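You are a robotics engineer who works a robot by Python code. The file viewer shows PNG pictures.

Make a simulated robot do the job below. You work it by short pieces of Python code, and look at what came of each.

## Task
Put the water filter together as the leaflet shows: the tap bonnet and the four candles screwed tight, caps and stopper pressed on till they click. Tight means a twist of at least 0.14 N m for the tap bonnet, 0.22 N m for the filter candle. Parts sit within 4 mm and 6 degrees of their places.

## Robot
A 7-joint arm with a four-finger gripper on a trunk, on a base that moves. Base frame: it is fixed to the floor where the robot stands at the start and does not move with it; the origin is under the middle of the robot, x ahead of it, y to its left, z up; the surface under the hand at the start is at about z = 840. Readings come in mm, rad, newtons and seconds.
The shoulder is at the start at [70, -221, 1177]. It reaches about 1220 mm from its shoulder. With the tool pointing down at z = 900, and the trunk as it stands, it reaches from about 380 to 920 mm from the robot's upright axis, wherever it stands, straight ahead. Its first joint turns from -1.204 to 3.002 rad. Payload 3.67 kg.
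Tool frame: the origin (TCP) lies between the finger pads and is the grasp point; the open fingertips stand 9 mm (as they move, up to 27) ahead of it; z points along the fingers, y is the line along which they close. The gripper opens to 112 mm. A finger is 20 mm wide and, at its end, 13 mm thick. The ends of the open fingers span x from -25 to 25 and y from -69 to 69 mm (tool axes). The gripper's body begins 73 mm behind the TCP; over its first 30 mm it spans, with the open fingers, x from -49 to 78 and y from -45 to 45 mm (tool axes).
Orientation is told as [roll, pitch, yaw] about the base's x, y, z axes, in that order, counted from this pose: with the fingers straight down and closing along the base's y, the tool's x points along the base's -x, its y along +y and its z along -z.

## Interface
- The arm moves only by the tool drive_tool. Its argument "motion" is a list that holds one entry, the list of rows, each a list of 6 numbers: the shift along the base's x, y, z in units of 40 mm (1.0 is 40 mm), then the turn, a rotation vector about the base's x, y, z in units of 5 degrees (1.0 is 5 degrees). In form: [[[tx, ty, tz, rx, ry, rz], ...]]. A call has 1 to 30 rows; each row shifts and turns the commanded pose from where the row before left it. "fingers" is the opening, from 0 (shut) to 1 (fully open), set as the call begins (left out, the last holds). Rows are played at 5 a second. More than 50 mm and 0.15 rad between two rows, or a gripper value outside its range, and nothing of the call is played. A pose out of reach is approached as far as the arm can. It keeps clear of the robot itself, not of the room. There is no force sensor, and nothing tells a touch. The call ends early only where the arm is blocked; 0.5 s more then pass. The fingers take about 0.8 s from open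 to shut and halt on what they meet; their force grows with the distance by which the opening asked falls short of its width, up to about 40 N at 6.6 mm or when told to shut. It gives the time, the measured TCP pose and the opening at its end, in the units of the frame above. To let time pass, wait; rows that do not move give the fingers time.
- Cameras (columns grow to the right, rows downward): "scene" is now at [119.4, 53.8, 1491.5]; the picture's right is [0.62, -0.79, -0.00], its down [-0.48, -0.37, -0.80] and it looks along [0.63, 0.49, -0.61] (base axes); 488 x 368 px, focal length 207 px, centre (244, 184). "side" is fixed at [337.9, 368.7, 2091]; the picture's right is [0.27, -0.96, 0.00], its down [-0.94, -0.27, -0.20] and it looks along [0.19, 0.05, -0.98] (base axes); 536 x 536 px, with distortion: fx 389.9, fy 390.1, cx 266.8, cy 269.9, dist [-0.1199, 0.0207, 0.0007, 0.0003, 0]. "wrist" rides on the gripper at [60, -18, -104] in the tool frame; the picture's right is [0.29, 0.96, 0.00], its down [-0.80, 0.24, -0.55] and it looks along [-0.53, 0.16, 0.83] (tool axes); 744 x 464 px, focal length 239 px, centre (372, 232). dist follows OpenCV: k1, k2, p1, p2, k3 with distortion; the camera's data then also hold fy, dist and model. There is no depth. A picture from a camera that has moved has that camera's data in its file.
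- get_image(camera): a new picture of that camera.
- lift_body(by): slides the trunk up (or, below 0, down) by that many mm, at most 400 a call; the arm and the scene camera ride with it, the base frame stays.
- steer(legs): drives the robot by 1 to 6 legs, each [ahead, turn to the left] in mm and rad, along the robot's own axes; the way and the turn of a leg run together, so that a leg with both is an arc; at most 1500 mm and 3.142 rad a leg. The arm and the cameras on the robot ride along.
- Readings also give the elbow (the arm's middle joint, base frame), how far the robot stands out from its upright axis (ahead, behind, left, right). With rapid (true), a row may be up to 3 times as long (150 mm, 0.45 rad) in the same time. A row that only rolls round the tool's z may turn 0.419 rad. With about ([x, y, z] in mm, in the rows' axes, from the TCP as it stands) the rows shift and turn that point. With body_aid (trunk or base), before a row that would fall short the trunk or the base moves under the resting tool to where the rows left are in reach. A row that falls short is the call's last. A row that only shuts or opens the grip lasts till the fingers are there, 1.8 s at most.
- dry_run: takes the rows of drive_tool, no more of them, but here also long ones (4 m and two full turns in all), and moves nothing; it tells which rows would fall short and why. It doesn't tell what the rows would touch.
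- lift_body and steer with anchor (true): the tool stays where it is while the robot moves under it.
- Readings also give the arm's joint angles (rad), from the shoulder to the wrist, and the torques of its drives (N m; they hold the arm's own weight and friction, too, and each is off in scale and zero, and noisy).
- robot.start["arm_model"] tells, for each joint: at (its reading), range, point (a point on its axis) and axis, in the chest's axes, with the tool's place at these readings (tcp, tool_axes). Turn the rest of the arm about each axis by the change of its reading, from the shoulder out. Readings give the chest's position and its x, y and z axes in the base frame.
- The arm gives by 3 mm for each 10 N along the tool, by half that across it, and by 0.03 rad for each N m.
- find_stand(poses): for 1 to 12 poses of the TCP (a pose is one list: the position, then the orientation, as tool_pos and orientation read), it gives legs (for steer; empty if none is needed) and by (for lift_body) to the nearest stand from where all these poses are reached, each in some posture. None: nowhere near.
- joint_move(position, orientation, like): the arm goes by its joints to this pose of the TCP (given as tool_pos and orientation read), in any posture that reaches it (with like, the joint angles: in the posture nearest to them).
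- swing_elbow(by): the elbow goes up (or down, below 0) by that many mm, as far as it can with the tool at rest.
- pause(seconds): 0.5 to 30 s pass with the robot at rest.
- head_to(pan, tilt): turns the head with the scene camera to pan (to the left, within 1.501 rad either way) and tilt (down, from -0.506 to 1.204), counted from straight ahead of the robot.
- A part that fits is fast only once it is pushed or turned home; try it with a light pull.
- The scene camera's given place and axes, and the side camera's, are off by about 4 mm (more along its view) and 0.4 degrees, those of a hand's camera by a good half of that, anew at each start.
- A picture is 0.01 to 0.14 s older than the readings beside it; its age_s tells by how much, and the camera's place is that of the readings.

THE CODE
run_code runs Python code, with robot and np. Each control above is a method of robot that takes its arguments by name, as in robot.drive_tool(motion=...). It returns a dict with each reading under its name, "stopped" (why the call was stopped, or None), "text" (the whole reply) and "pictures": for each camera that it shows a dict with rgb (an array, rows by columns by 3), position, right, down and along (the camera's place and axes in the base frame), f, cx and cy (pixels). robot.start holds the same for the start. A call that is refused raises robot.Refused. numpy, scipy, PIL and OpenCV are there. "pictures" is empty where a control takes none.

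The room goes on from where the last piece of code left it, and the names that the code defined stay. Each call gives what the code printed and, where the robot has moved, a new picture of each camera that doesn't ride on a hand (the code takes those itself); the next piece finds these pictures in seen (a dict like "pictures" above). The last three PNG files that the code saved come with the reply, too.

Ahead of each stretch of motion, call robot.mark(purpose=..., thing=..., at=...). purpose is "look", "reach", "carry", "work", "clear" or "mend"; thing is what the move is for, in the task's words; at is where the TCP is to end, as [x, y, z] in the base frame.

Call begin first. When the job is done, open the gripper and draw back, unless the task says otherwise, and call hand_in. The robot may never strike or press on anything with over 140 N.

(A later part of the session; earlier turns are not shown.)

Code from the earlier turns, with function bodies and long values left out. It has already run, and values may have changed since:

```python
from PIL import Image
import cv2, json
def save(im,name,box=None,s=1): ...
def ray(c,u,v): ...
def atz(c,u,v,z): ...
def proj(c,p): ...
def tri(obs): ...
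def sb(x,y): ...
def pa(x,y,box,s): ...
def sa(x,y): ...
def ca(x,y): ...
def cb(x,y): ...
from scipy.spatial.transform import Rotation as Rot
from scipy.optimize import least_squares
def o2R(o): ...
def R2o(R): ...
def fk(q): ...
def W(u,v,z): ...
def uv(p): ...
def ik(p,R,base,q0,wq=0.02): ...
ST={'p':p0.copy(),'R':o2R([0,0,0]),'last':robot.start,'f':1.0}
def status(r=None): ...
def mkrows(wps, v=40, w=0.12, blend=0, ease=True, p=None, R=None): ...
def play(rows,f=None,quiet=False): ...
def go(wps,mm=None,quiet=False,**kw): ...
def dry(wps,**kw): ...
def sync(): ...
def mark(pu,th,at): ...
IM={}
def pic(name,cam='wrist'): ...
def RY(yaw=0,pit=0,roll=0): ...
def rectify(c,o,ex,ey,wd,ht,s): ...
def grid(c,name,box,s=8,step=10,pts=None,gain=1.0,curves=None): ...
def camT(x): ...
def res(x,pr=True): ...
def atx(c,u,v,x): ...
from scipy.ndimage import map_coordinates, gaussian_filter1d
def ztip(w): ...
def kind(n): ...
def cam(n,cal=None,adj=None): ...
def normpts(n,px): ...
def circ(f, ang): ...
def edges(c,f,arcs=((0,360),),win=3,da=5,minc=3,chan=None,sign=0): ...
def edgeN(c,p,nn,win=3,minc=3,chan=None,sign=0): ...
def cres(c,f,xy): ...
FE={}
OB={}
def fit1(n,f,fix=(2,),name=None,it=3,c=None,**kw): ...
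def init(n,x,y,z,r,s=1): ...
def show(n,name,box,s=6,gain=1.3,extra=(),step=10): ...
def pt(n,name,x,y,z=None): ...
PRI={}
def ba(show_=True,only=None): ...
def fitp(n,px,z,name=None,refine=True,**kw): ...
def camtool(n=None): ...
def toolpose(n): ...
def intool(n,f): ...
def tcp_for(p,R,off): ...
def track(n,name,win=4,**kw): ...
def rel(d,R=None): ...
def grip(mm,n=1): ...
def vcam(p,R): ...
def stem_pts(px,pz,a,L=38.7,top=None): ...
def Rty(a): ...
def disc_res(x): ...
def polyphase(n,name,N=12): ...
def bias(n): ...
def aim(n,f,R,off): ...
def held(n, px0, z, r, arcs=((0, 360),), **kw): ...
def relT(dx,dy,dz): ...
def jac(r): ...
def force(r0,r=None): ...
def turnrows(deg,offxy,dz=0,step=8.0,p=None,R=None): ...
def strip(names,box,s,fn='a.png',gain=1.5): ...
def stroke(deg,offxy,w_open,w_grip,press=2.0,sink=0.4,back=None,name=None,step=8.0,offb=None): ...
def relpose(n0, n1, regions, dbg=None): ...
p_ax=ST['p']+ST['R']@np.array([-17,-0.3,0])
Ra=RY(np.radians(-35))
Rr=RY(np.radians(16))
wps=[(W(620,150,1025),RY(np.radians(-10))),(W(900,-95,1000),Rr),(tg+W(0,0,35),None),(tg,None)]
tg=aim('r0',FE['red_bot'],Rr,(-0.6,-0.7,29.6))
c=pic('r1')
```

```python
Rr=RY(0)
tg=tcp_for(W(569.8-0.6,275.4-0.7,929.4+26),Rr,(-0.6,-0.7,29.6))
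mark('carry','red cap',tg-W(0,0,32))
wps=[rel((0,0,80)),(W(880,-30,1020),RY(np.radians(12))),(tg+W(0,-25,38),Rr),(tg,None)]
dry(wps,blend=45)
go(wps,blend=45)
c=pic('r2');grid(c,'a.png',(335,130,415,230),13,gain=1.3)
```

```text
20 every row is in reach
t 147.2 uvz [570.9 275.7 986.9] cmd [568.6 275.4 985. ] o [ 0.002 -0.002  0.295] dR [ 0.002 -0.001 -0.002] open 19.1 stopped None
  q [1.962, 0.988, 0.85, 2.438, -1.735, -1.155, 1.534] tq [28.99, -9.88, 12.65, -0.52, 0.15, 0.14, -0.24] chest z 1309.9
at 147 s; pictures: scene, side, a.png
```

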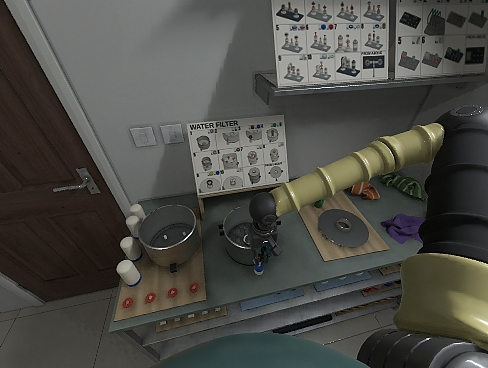

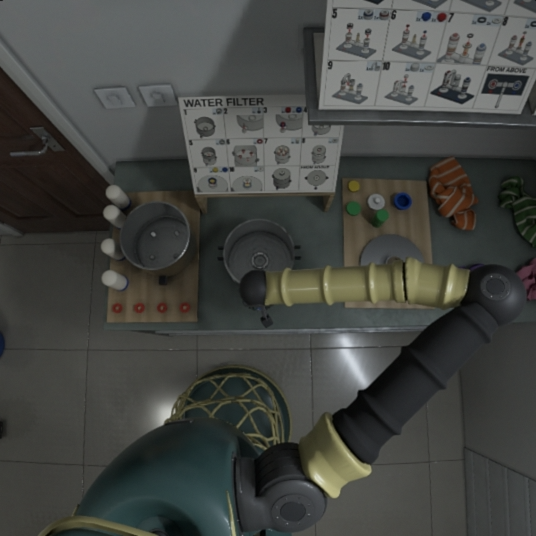

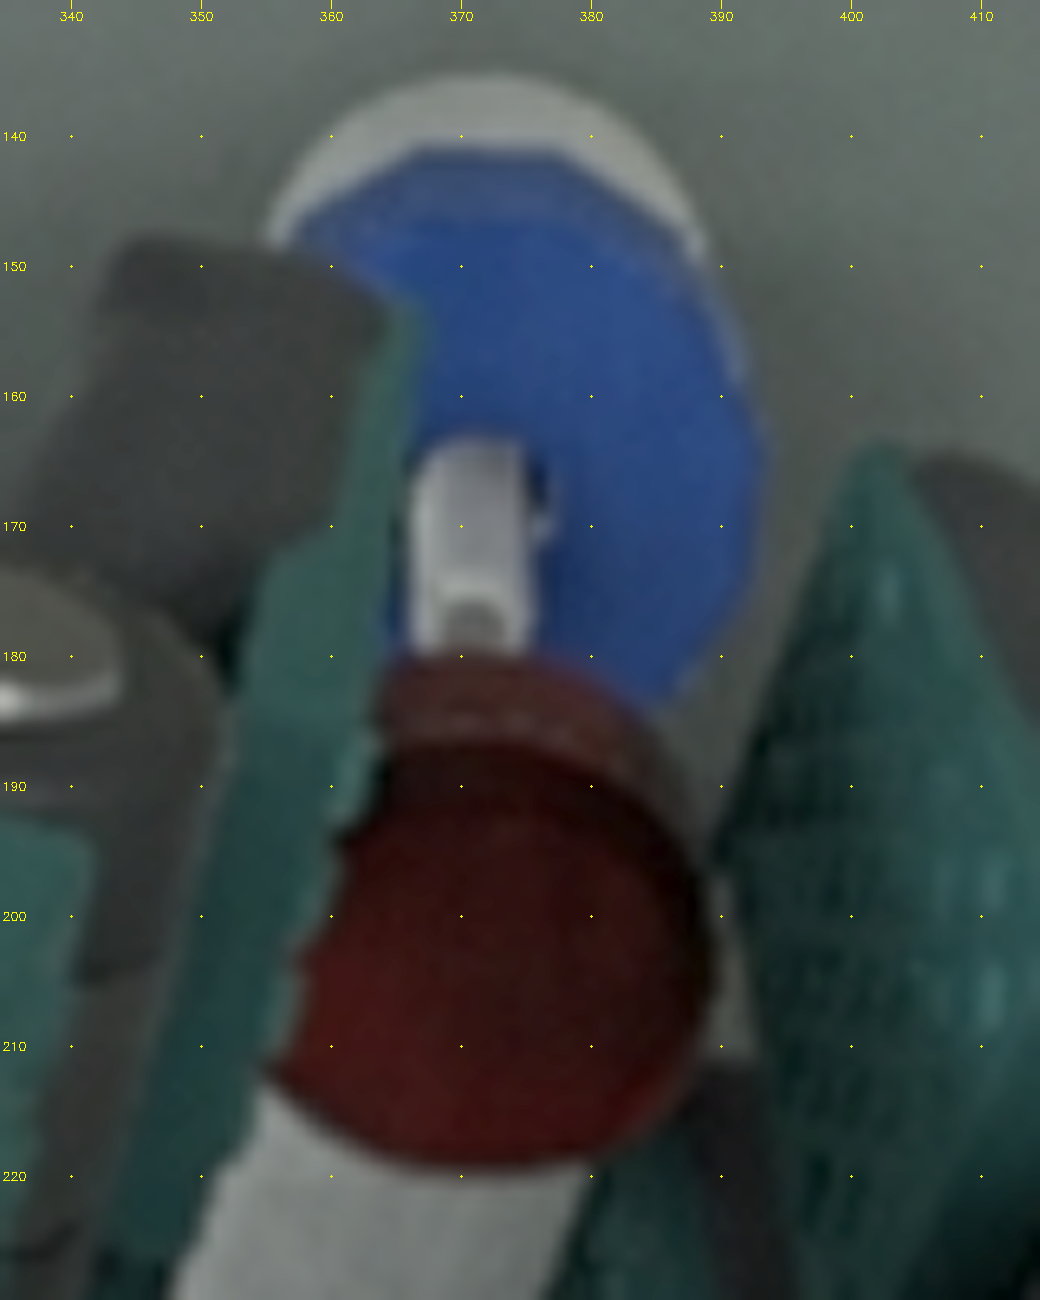

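```python
pt('r2','stem2_top',370.8,178.4)
fitp('r2',[(393.5,164),(392,175),(385.5,184.3),(389,151.5),(378,146),(367,146.3)],909,'bonf_top',refine=False)
ba(only=['bonf','stem2'])
print('stem',intool('r2',FE['stem2_top']).round(2),'bonnet',intool('r2',FE['bonf_top']).round(2))
print('top',held('r1o',(371.6,203.5),20,10.8,arcs=((100,260),),chan=(1,-1,0),win=2,da=6),held('r1',(371,202.7),20,10.8,arcs=((130,260),),chan=(1,-1,0),win=2,da=6))
print('bot',held('r1o',(371.6,195.5),29.6,10.8,arcs=((-60,100),),chan=(1,-1,0),win=2,da=6),held('r1',(371,195),29.6,10.8,arcs=((-60,30),),chan=(1,-1,0),win=2,da=6,fix=(2,3)))
print('top r2',held('r2',(371,202.7),20,10.8,arcs=((130,260),),chan=(1,-1,0),win=2,da=6,fix=(2,3)))
```

```text
r2 bonf_top [569.56 276.4  909.    16.82]
wrist cal [0.4358 1.8779 0.5331 0.004  0.0005 0.001 ] sd [0.5036 0.7396 0.8074 0.0014 0.0014 0.0013]
bonf_top   [569.3 276.4 909.1  16.6] sd [0.7 0.6 1.8 0.2] 4
stem2_top  [570.2 275.3 928.9] sd [0.7 0.6 1.7] 4
  big ('t1', 'cup_in') 5.0
  big ('p5', 'tap_top') 4.5
stem [ 0.86 -0.93 56.77] bonnet [ 1.75  0.09 76.5 ]
r1o None [ -1.39  -0.81 -20.    10.65] n 24 / 27 rms 0.32
r1 None [  0.57   0.87 -20.    12.23] n 20 / 20 rms 0.22
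top [-1.38810916  0.80512874 20.         10.64878756] [ 0.57091767 -0.86670856 20.         12.23273096]
r1o None [ -1.06   0.21 -29.6   10.81] n 25 / 27 rms 0.26
r1 None [ -0.63   0.93 -29.6   10.8 ] n 13 / 15 rms 0.23
bot [-1.06040382 -0.21002672 29.6        10.80521575] [-0.62663783 -0.92704707 29.6        10.8       ]
r2 None [ -0.65  -0.1  -20.    10.8 ] n 20 / 21 rms 0.37
top r2 [-0.6486009   0.10201913 20.         10.8       ]
at 147 s; pictures: none, as the robot has not moved
```

```python
r0=ST['last']
a=relT(1.5,-0.5,0)
go([(a+W(0,0,-12),None),(a+W(0,0,-31),None)],v=8);print(force(r0))
c=pic('r3');strip(['r2','r3'],(335,130,415,230),10,gain=1.3)
```

```text
t 148.7 uvz [569.6 276.2 955.3] cmd [567.1 274.9 954. ] o [ 0.002 -0.002  0.295] dR [ 0.002 -0.001 -0.002] open 19.1 stopped None
  q [1.913, 0.969, 0.827, 2.424, -1.799, -1.124, 1.562] tq [31.11, -7.83, 13.38, 1.97, 0.24, 0.1, -0.1] chest z 1306.5
[ 2.   0.8 -5.7]
at 149 s; pictures: scene, side, a.png
```

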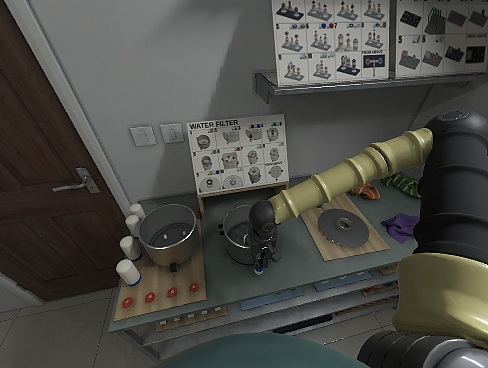

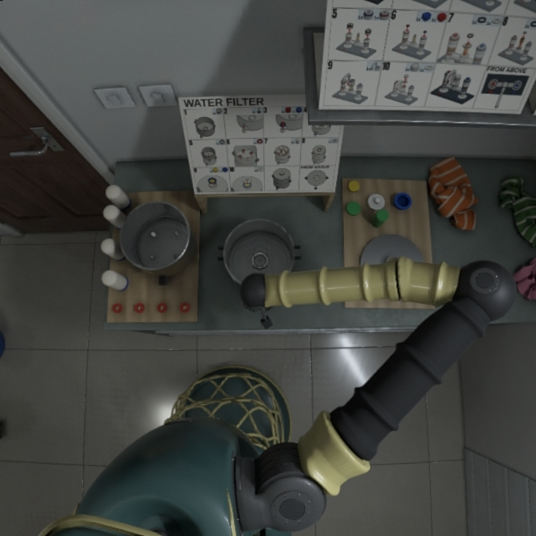

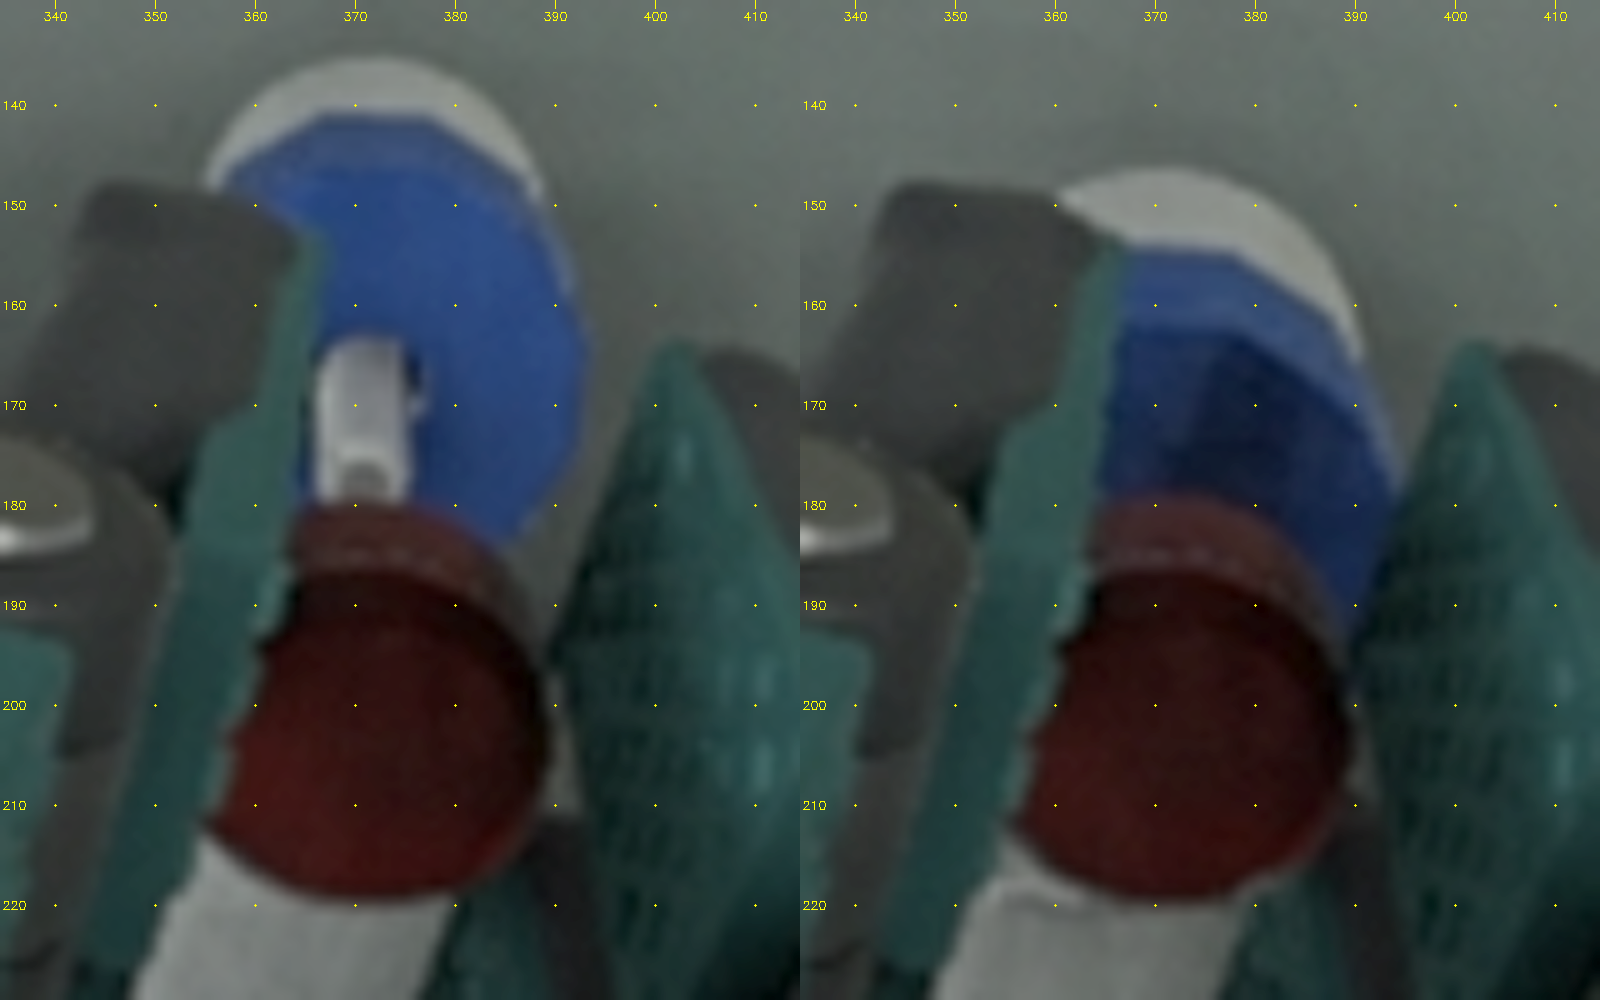

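```python
mark('work','red cap',relT(0,0,-4))
r0=ST['last']
go([(relT(0,0,-10),None)],v=3,ease=False);print(force(r0))
c=pic('r4');strip(['r3','r4'],(335,130,415,230),10,gain=1.3)
```

```text
t 149.6 uvz [570.  276.3 950.2] cmd [567.1 274.9 944. ] o [ 0.002 -0.005  0.293] dR [ 0.003 -0.004 -0.004] open 19.1 stopped None
  q [1.906, 0.967, 0.82, 2.419, -1.812, -1.117, 1.564] tq [25.21, -9.07, 8.87, 1.07, 0.31, 0.13, -0.1] chest z 1306.7
[ 0.4 -0.6 13.9]
at 150 s; pictures: scene, side, a.png
```

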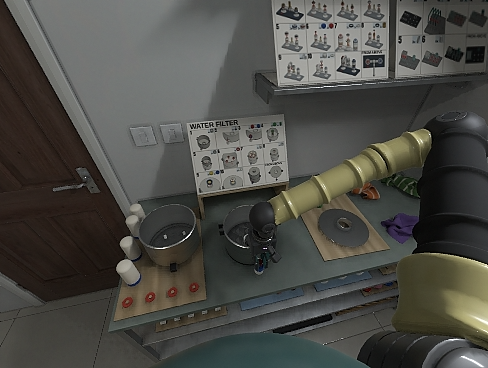

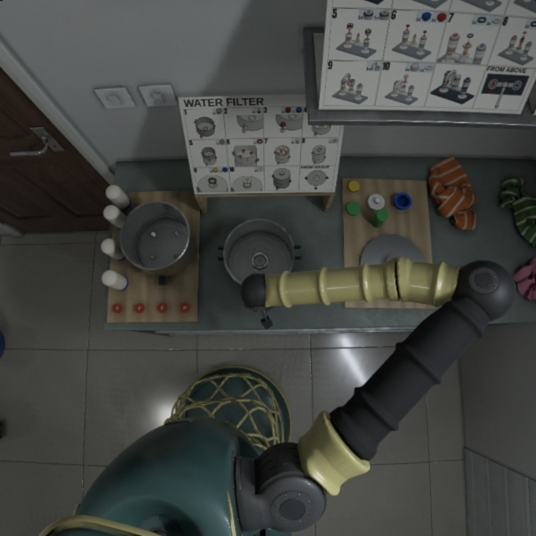

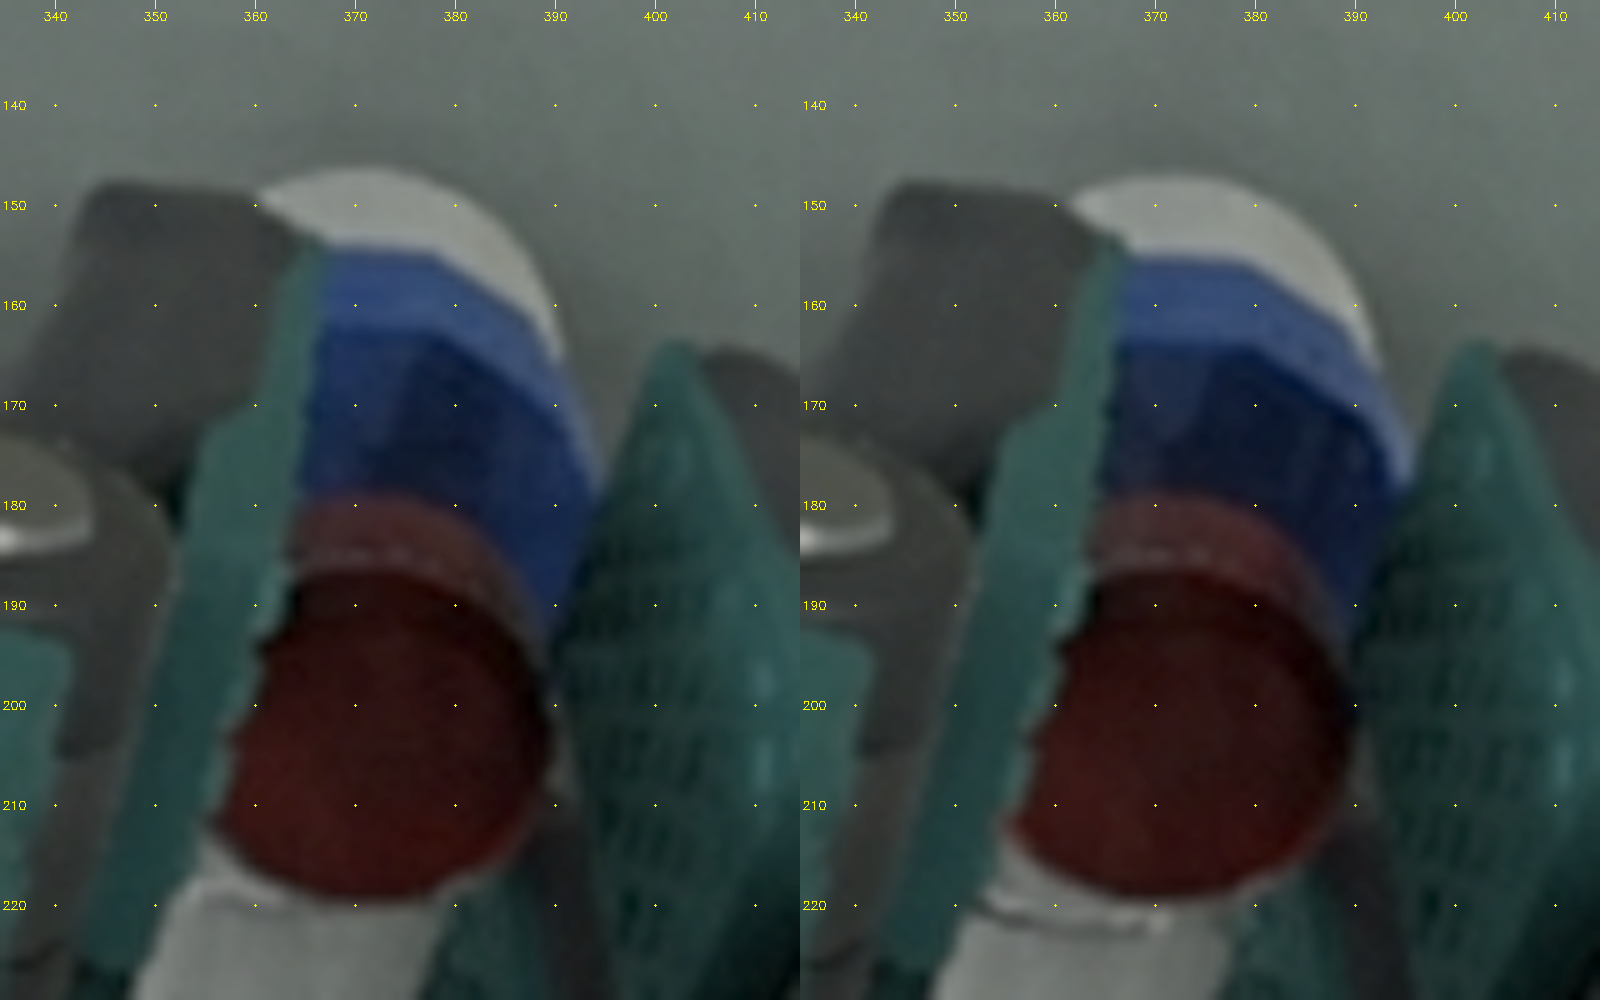

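```python
go([(relT(0,0,-5),None)],v=2.5,ease=False);print(force(r0))
c=pic('r5')
REG2=[([(5,5),(740,5),(740,60),(5,60)],0)]
strip(['r4','r5'],(335,130,415,230),10,gain=1.3);save(c,'b.png',None,1.3)
```

```text
t 150.3 uvz [569.1 277.9 948.4] cmd [567.1 274.9 939. ] o [ 0.001 -0.009  0.293] dR [ 0.004 -0.008 -0.004] open 18.7 stopped None
  q [1.904, 0.963, 0.819, 2.419, -1.82, -1.115, 1.571] tq [22.42, -9.3, 6.95, 0.19, 0.28, 0.52, -0.15] chest z 1307.0
[-0.2 -2.3 21.6]
at 150 s; pictures: scene, side, a.png, b.png
```

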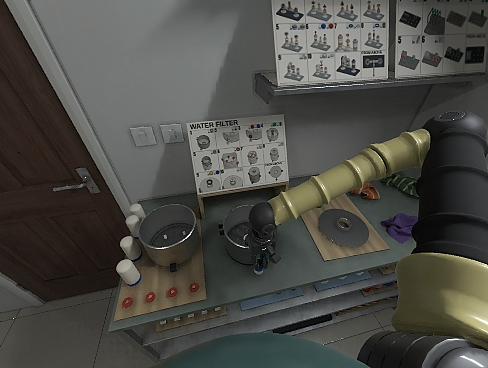

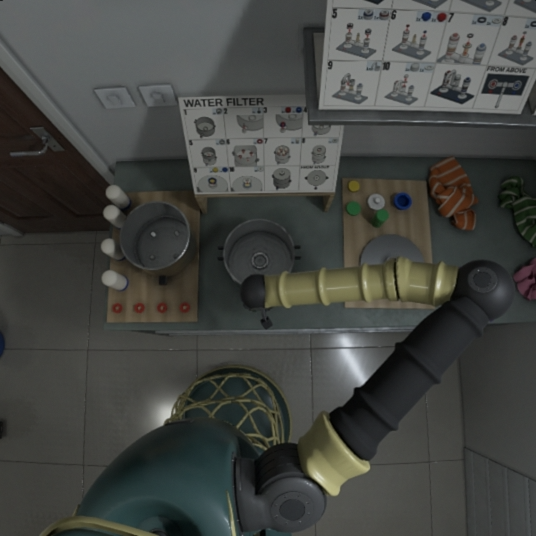

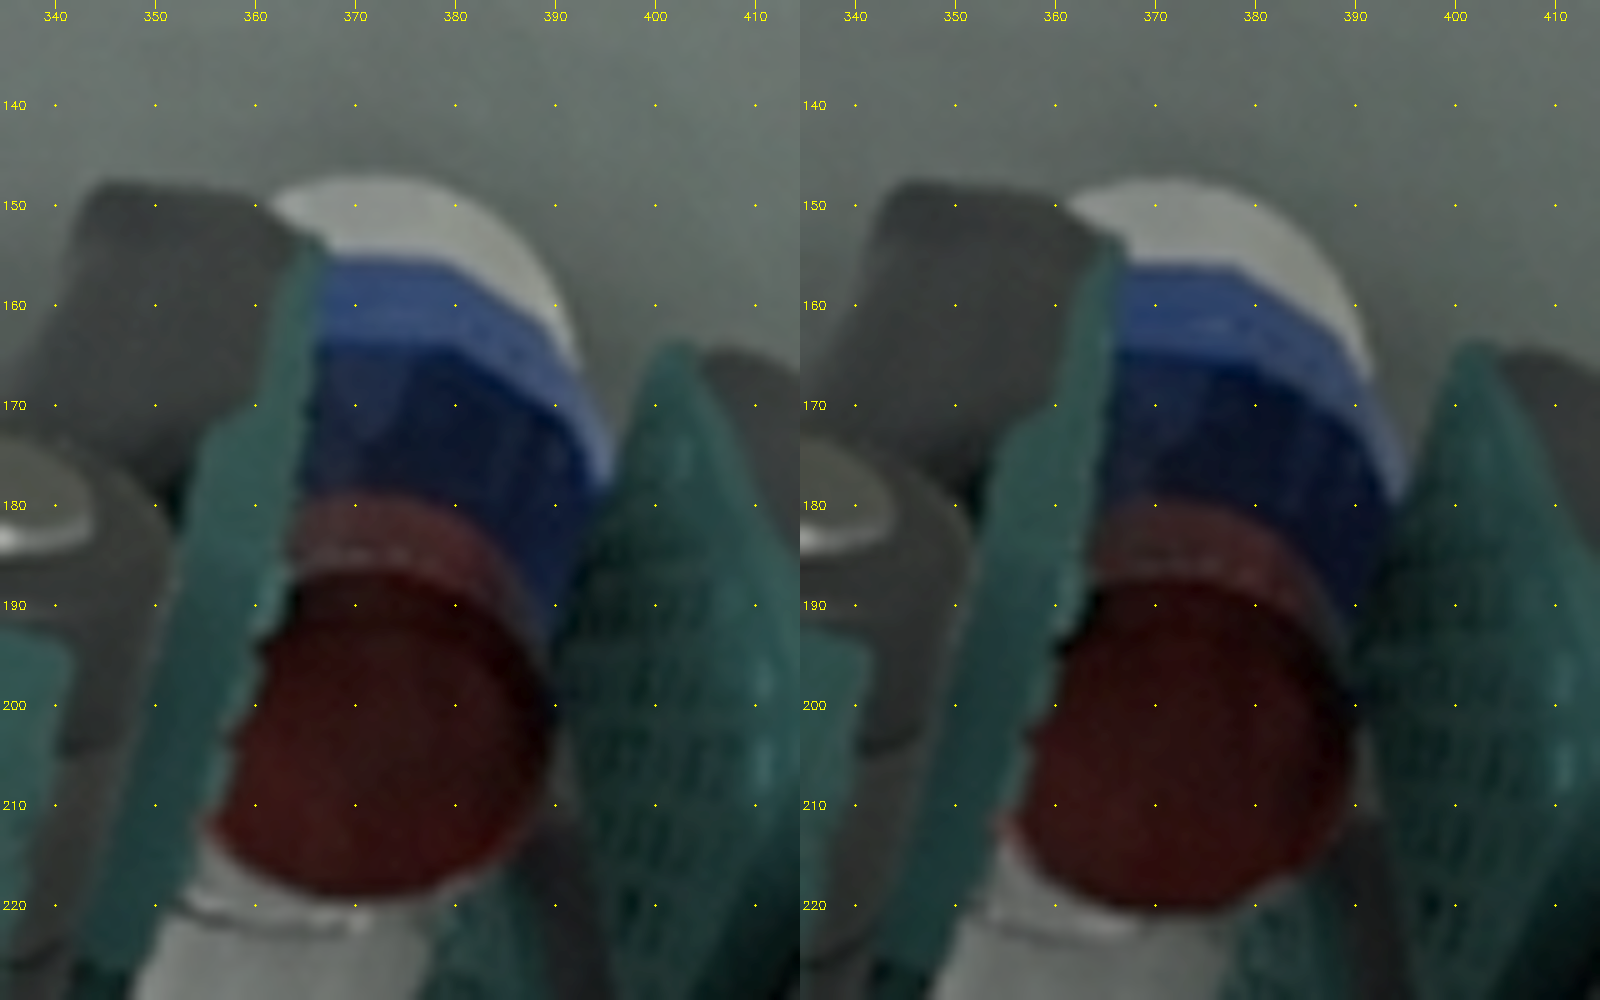

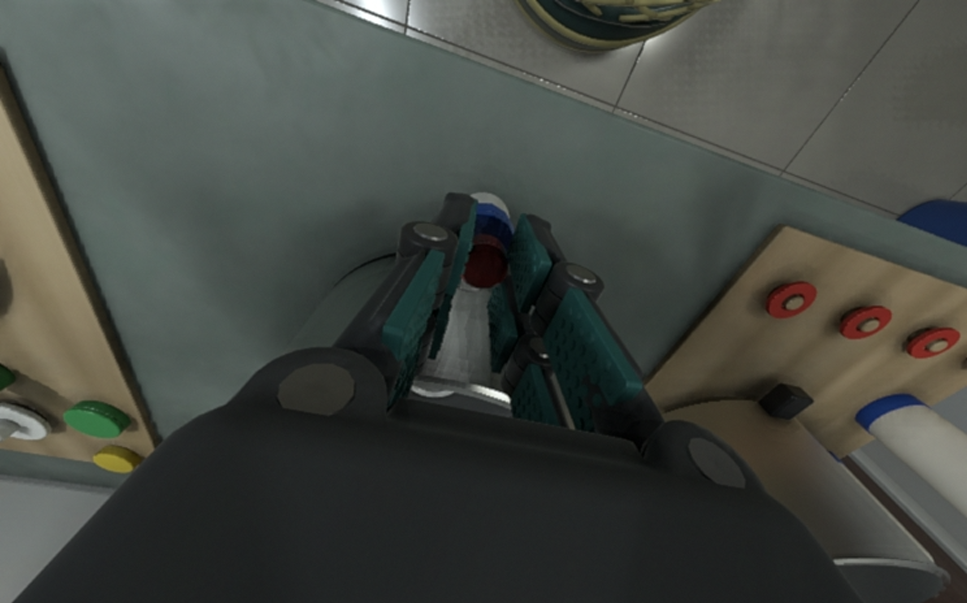

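```python
REG2=[([(300,0),(385,0),(400,35),(480,40),(560,0),(740,0),(740,140),(690,155),(300,20)],0),([(510,300),(600,170),(740,205),(740,275),(650,290),(580,290)],851),([(0,30),(12,30),(125,330),(60,335),(0,290)],849),([(240,0),(260,0),(700,162),(690,172)],840),([(225,255),(250,205),(300,188),(300,215),(260,250)],842)]
z0=ST['p'][2]
go([(relT(0,0,949.5-z0),None)],v=4,ease=False);print(force(r0));pic('r6')
for n in ('r4','r5','r6'): print(n,IM[n]['cmd_p'][2].round(1),relpose('r3',n,REG2))
```

```text
t 151.4 uvz [568.9 276.5 950.2] cmd [567.1 274.9 949.5] o [ 0.003 -0.003  0.294] dR [ 0.004 -0.002 -0.003] open 18.7 stopped None
  q [1.911, 0.965, 0.817, 2.421, -1.808, -1.115, 1.564] tq [30.84, -7.72, 12.07, 1.92, 0.1, 0.04, -0.2] chest z 1307.6
[-0.2  0.4  2.8]
r4 944.0 (array([0.03, 1.26, 2.98]), array([ 0.0036, -0.001 , -0.0015]))
r5 939.0 (array([-1.01, -9.72, -0.9 ]), array([ 0.0102, -0.003 , -0.003 ]))
r6 949.5 (array([ 0.05, -0.18,  0.07]), array([ 0.0004, -0.0006, -0.0006]))
at 151 s; pictures: scene, side
```

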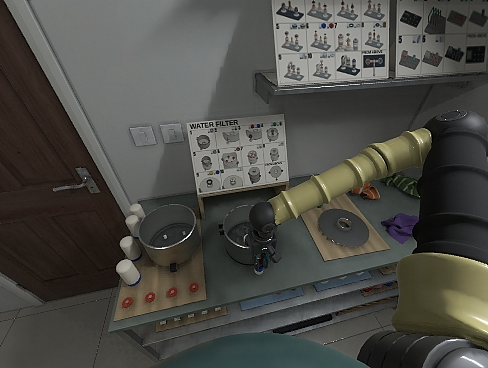

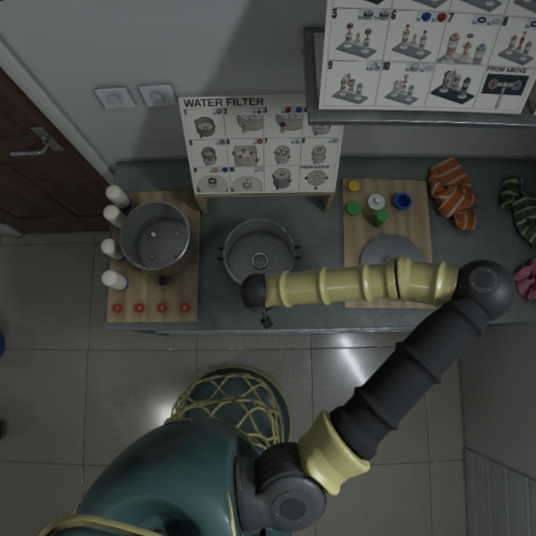

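```python
z0=ST['p'][2]
go([(relT(0,0,958.5-z0),None)],v=4,ease=False);print(force(r0));pic('r7')
for n in ('r7',): print(n,IM[n]['cmd_p'][2].round(1),relpose('r3',n,REG2),relpose('r6',n,REG2))
strip(['r3','r7'],(335,130,415,230),10,gain=1.5)
```

```text
t 152.4 uvz [568.9 276.1 959.6] cmd [567.1 274.9 958.5] o [ 0.003 -0.003  0.294] dR [ 0.004 -0.002 -0.003] open 18.7 stopped None
  q [1.929, 0.969, 0.82, 2.428, -1.789, -1.124, 1.559] tq [30.9, -8.22, 12.01, 1.38, -0.06, 0.07, -0.11] chest z 1307.8
[-1.   0.1  3.7]
r7 958.5 (array([ 0.27, -0.17,  0.38]), array([ 0.0012, -0.0013,  0.0005])) (array([ 0.19, -0.06,  0.29]), array([ 0.0009, -0.0006,  0.0011]))
at 152 s; pictures: scene, side, a.png
```

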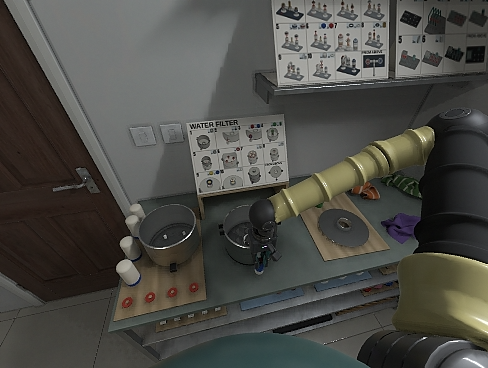

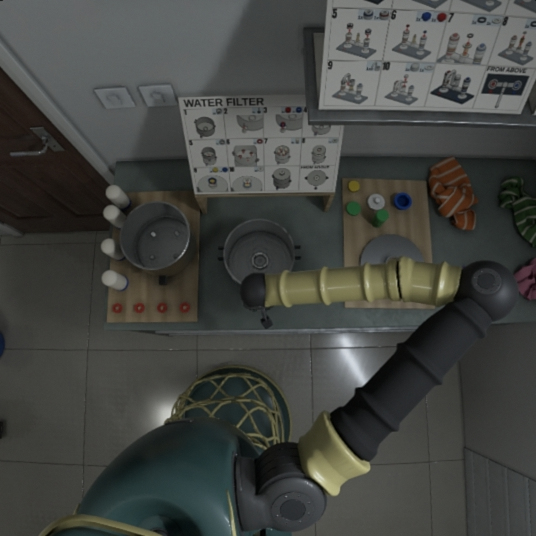

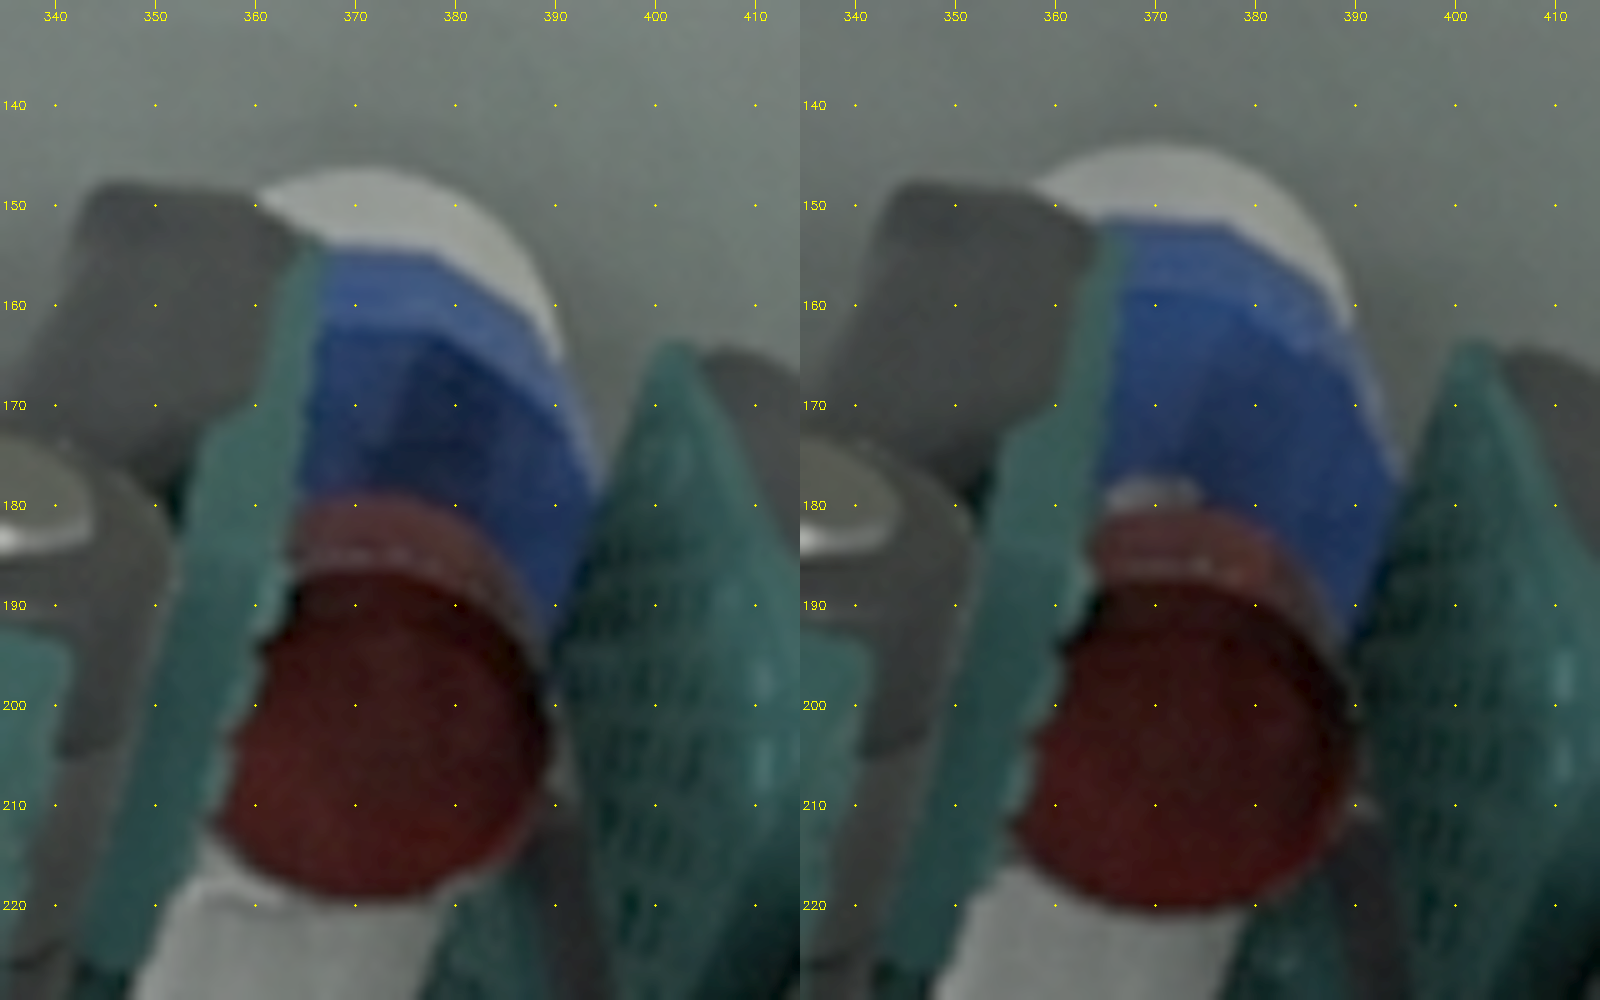

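```python
go([(relT(0,0,3),None)],v=3,ease=False);print(force(r0));pic('r8')
print(relpose('r7','r8',REG2))
strip(['r2','r7','r8'],(350,150,395,205),12,gain=1.6)
```

```text
t 153.0 uvz [568.9 275.4 964.8] cmd [567.1 274.9 961.5] o [ 0.004 -0.003  0.291] dR [ 0.005 -0.002 -0.006] open 18.7 stopped None
  q [1.936, 0.972, 0.822, 2.428, -1.78, -1.126, 1.555] tq [31.45, -9.52, 12.55, 1.52, -0.06, 0.08, -0.08] chest z 1307.7
[-1.  -0.3  2.5]
(array([ 0.08, -0.46,  0.32]), array([-0.0004,  0.0008, -0.0007]))
at 153 s; pictures: scene, side, a.png
```

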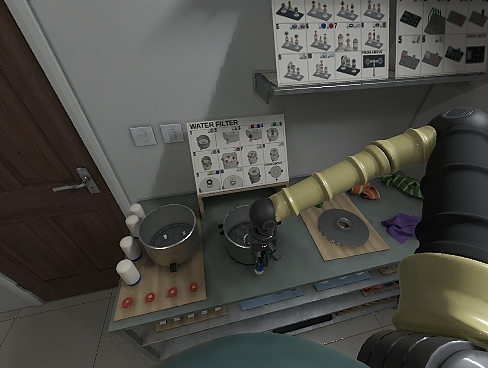

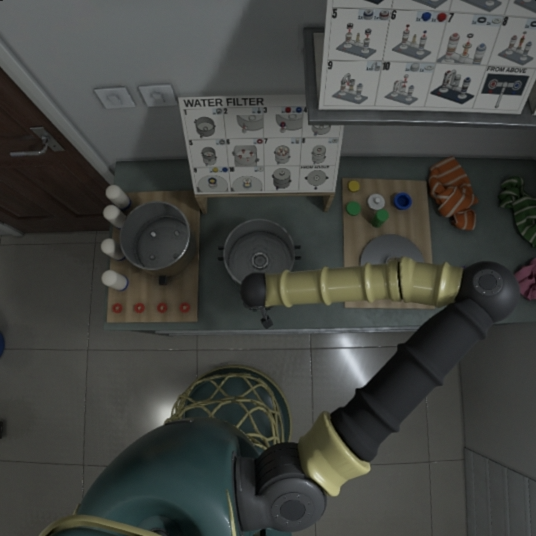

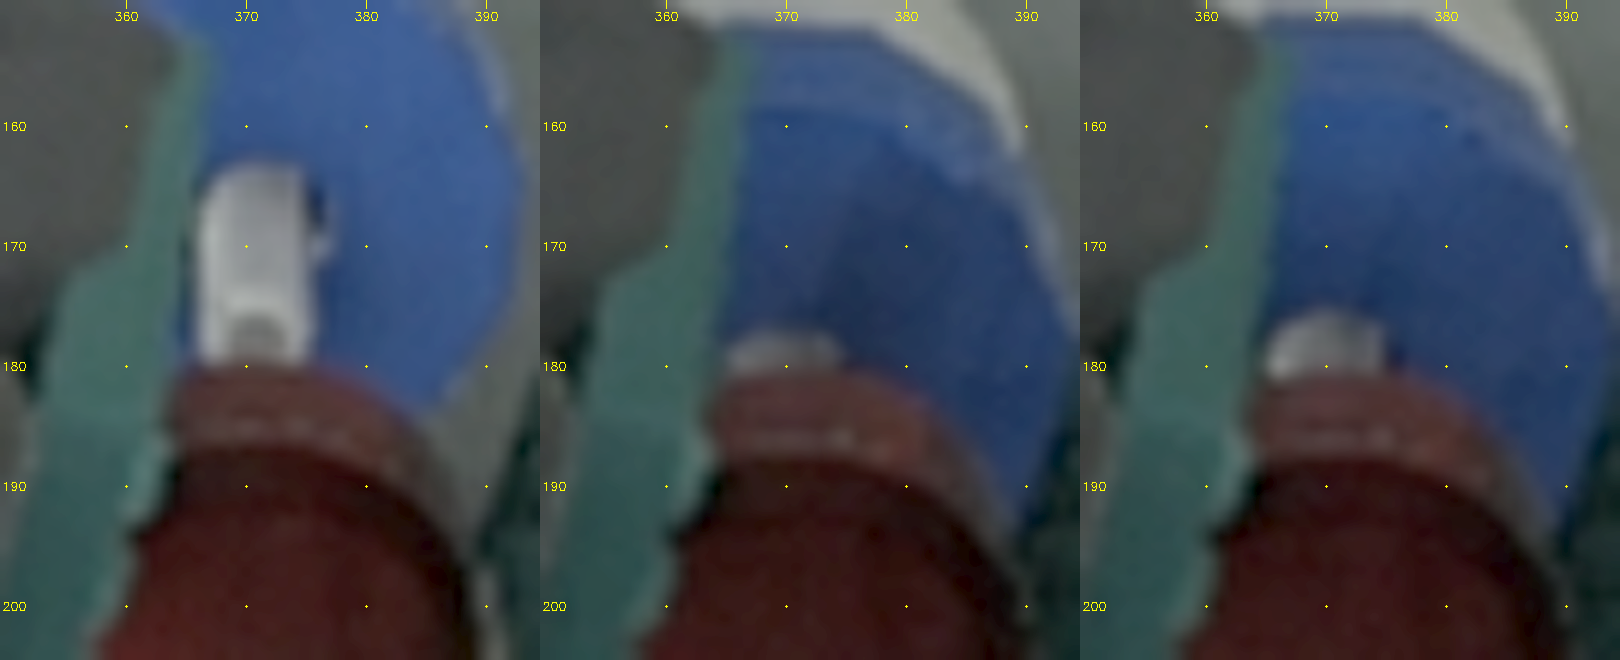

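```python
def relpose(n0,n1,regions,at=(0,0,27)):
    c0=cam(n0);G=lambda n,s:cv2.GaussianBlur(np.log(cv2.cvtColor(IM[n]['rgb'],cv2.COLOR_RGB2GRAY).astype(np.float32)+8),(0,0),s)
    g=G(n0,1.2)-G(n0,6);mag=np.hypot(cv2.Sobel(g,cv2.CV_32F,1,0),cv2.Sobel(g,cv2.CV_32F,0,1));P3=[];XY=[]
    for poly,z in regions:
        m=np.zeros(g.shape,np.uint8);cv2.fillPoly(m,[np.array(poly,np.int32)],1)
        ys,xs=np.nonzero((m>0)&(mag>np.percentile(mag[m>0],80)))
        k=np.random.RandomState(0).permutation(len(xs))[:2000];xs,ys=xs[k],ys[k]
        d=c0['along']+((xs-c0['cx'])/c0['f'])[:,None]*c0['right']+((ys-c0['cy'])/c0['f'])[:,None]*c0['down']
        P3.append(c0['position']+d*((z-c0['position'][2])/d[:,2])[:,None]);XY.append(np.c_[ys,xs])
    P3=np.vstack(P3);XY=np.vstack(XY)
    dR=IM[n1]['cmd_R']@IM[n0]['cmd_R'].T;a0=IM[n0]['cmd_p']+IM[n0]['cmd_R']@np.array(at,float);a1=IM[n1]['cmd_p']+IM[n1]['cmd_R']@np.array(at,float)
    x=np.r_[(IM[n1]['tool_pos']-IM[n1]['cmd_p'])-(IM[n0]['tool_pos']-IM[n0]['cmd_p']),0,0,0]
    for s1,s2 in ((2.5,9),(1.2,6)):
        g0=G(n0,s1)-G(n0,s2);g1=G(n1,s1)-G(n1,s2);I0=g0[XY[:,0],XY[:,1]]
        def f(x):
            R=Rot.from_rotvec(x[3:]/200).as_matrix()@dR
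            c=dict(c0,position=a1+x[:3]+R@(c0['position']-a0),right=R@c0['right'],down=R@c0['down'],along=R@c0['along']);q=proj(c,P3)
            return np.r_[(map_coordinates(g1,[q[:,1],q[:,0]],order=1,mode='nearest')-I0),x*0.002]
        x=least_squares(f,x,loss='soft_l1',f_scale=0.03,jac=lambda x:np.array([(f(x+e*.05)-f(x-e*.05))/.1 for e in np.eye(6)]).T).x
    return uv(x[:3]).round(2),(x[3:]/200).round(4)
for n in ('r4','r5','r6','r7','r8'):
    d,_=relpose('r3',n,REG2);print(n,IM[n]['cmd_p'][2].round(1),d,'actual',(IM[n]['cmd_p'][2]+d[2]).round(1))
mark('mend','red cap',relT(0,0,-15))
def step(z,name,ref,REG,mm=None,v=4,r0=None):
    go([(relT(0,0,z-ST['p'][2]),None)],v=v,ease=False,mm=mm,quiet=True);pic(name);d,rr=relpose(ref,name,REG)
    print(name,'cmd',round(z,1),'dev',d,'actual',round(z+d[2],1),'read',ST['last']['tool_pos'][2],'F',force(r0) if r0 else '','open',ST['last']['opening'],rr);return d
step(947,'r9','r3',REG2,mm=10,r0=r0);step(943,'r10','r3',REG2,r0=r0);step(935,'r11','r3',REG2,r0=r0)
strip(['r9','r10','r11'],(345,140,400,230),10,gain=1.6)
```

```text
r4 944.0 [ 0.43 -0.16  5.57] actual 949.6
r5 939.0 [ 0.42 -0.11  9.14] actual 948.1
r6 949.5 [ 0.14 -0.17  0.12] actual 949.6
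r7 958.5 [ 0.47 -0.05  0.48] actual 959.0
r8 961.5 [ 0.46 -0.69  0.75] actual 962.2
r9 cmd 947 dev [ 0.07 -0.03  2.38] actual 949.4 read 951.1 F [-0.3 -0.9  6.9] open 18.7 [-0.0001  0.0002 -0.0007]
r10 cmd 943 dev [ 0.23 -0.04  5.19] actual 948.2 read 948.7 F [-1.6 -2.3 13.9] open 18.7 [-0.0011 -0.0017 -0.0004]
r11 cmd 935 dev [ 0.15  0.17 11.47] actual 946.5 read 946.4 F [-2.7 -3.1 31.4] open 18.7 [-0.0004 -0.0042  0.0007]
at 155 s; pictures: scene, side, a.png
```

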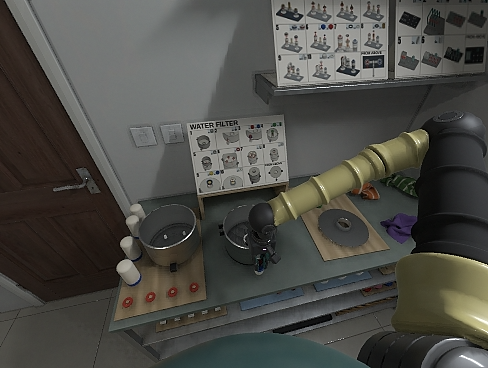

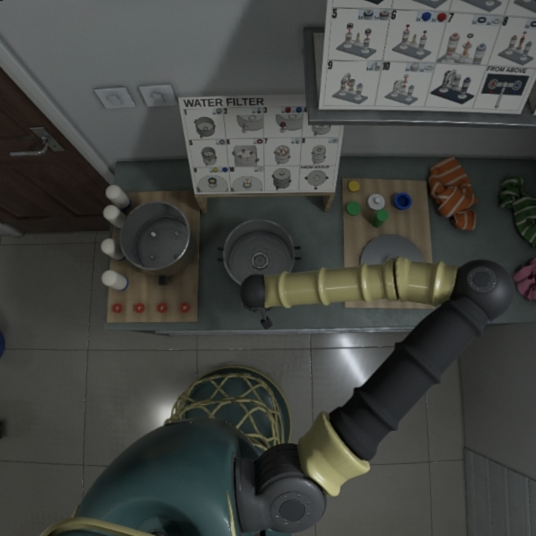

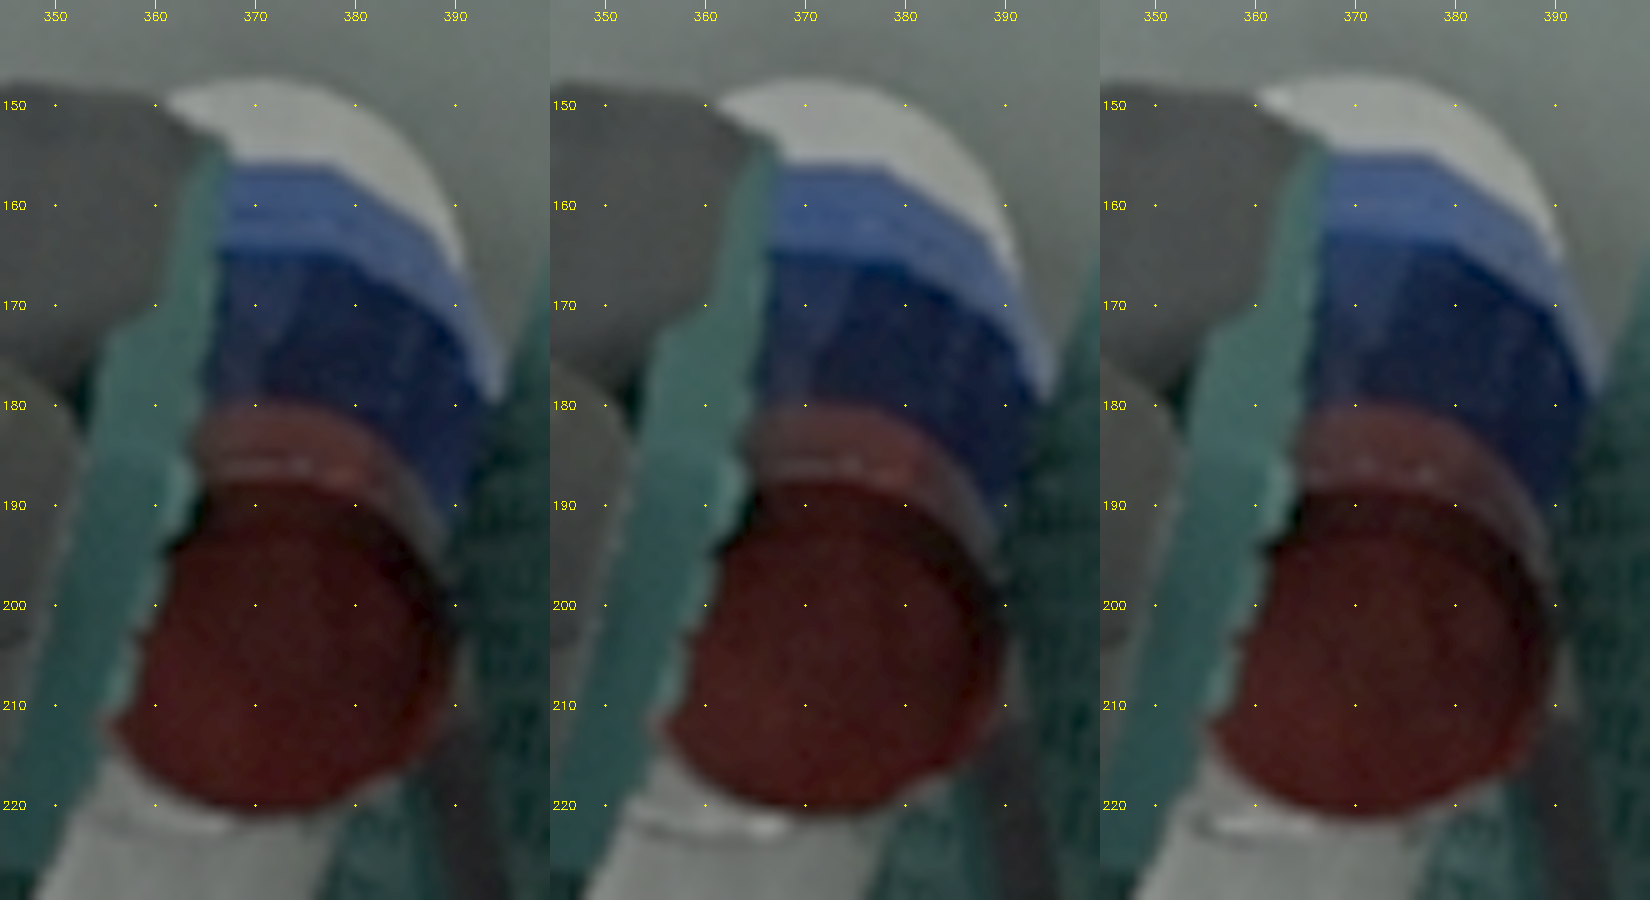

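```python
pic('side_p','side');pic('sc_p','scene')
a=[grid(IM[n],None,(205,205,315,275),7,gain=1.6) for n in ('side0','side_p')];Image.fromarray(np.hstack(a)).save('a.png')
Image.fromarray(np.vstack([grid(IM[n],None,(230,170,520,330),4,gain=1.8,step=20) for n in ('r9','r11')])).save('b.png')
```

```text
at 155 s; pictures: a.png, b.png
```

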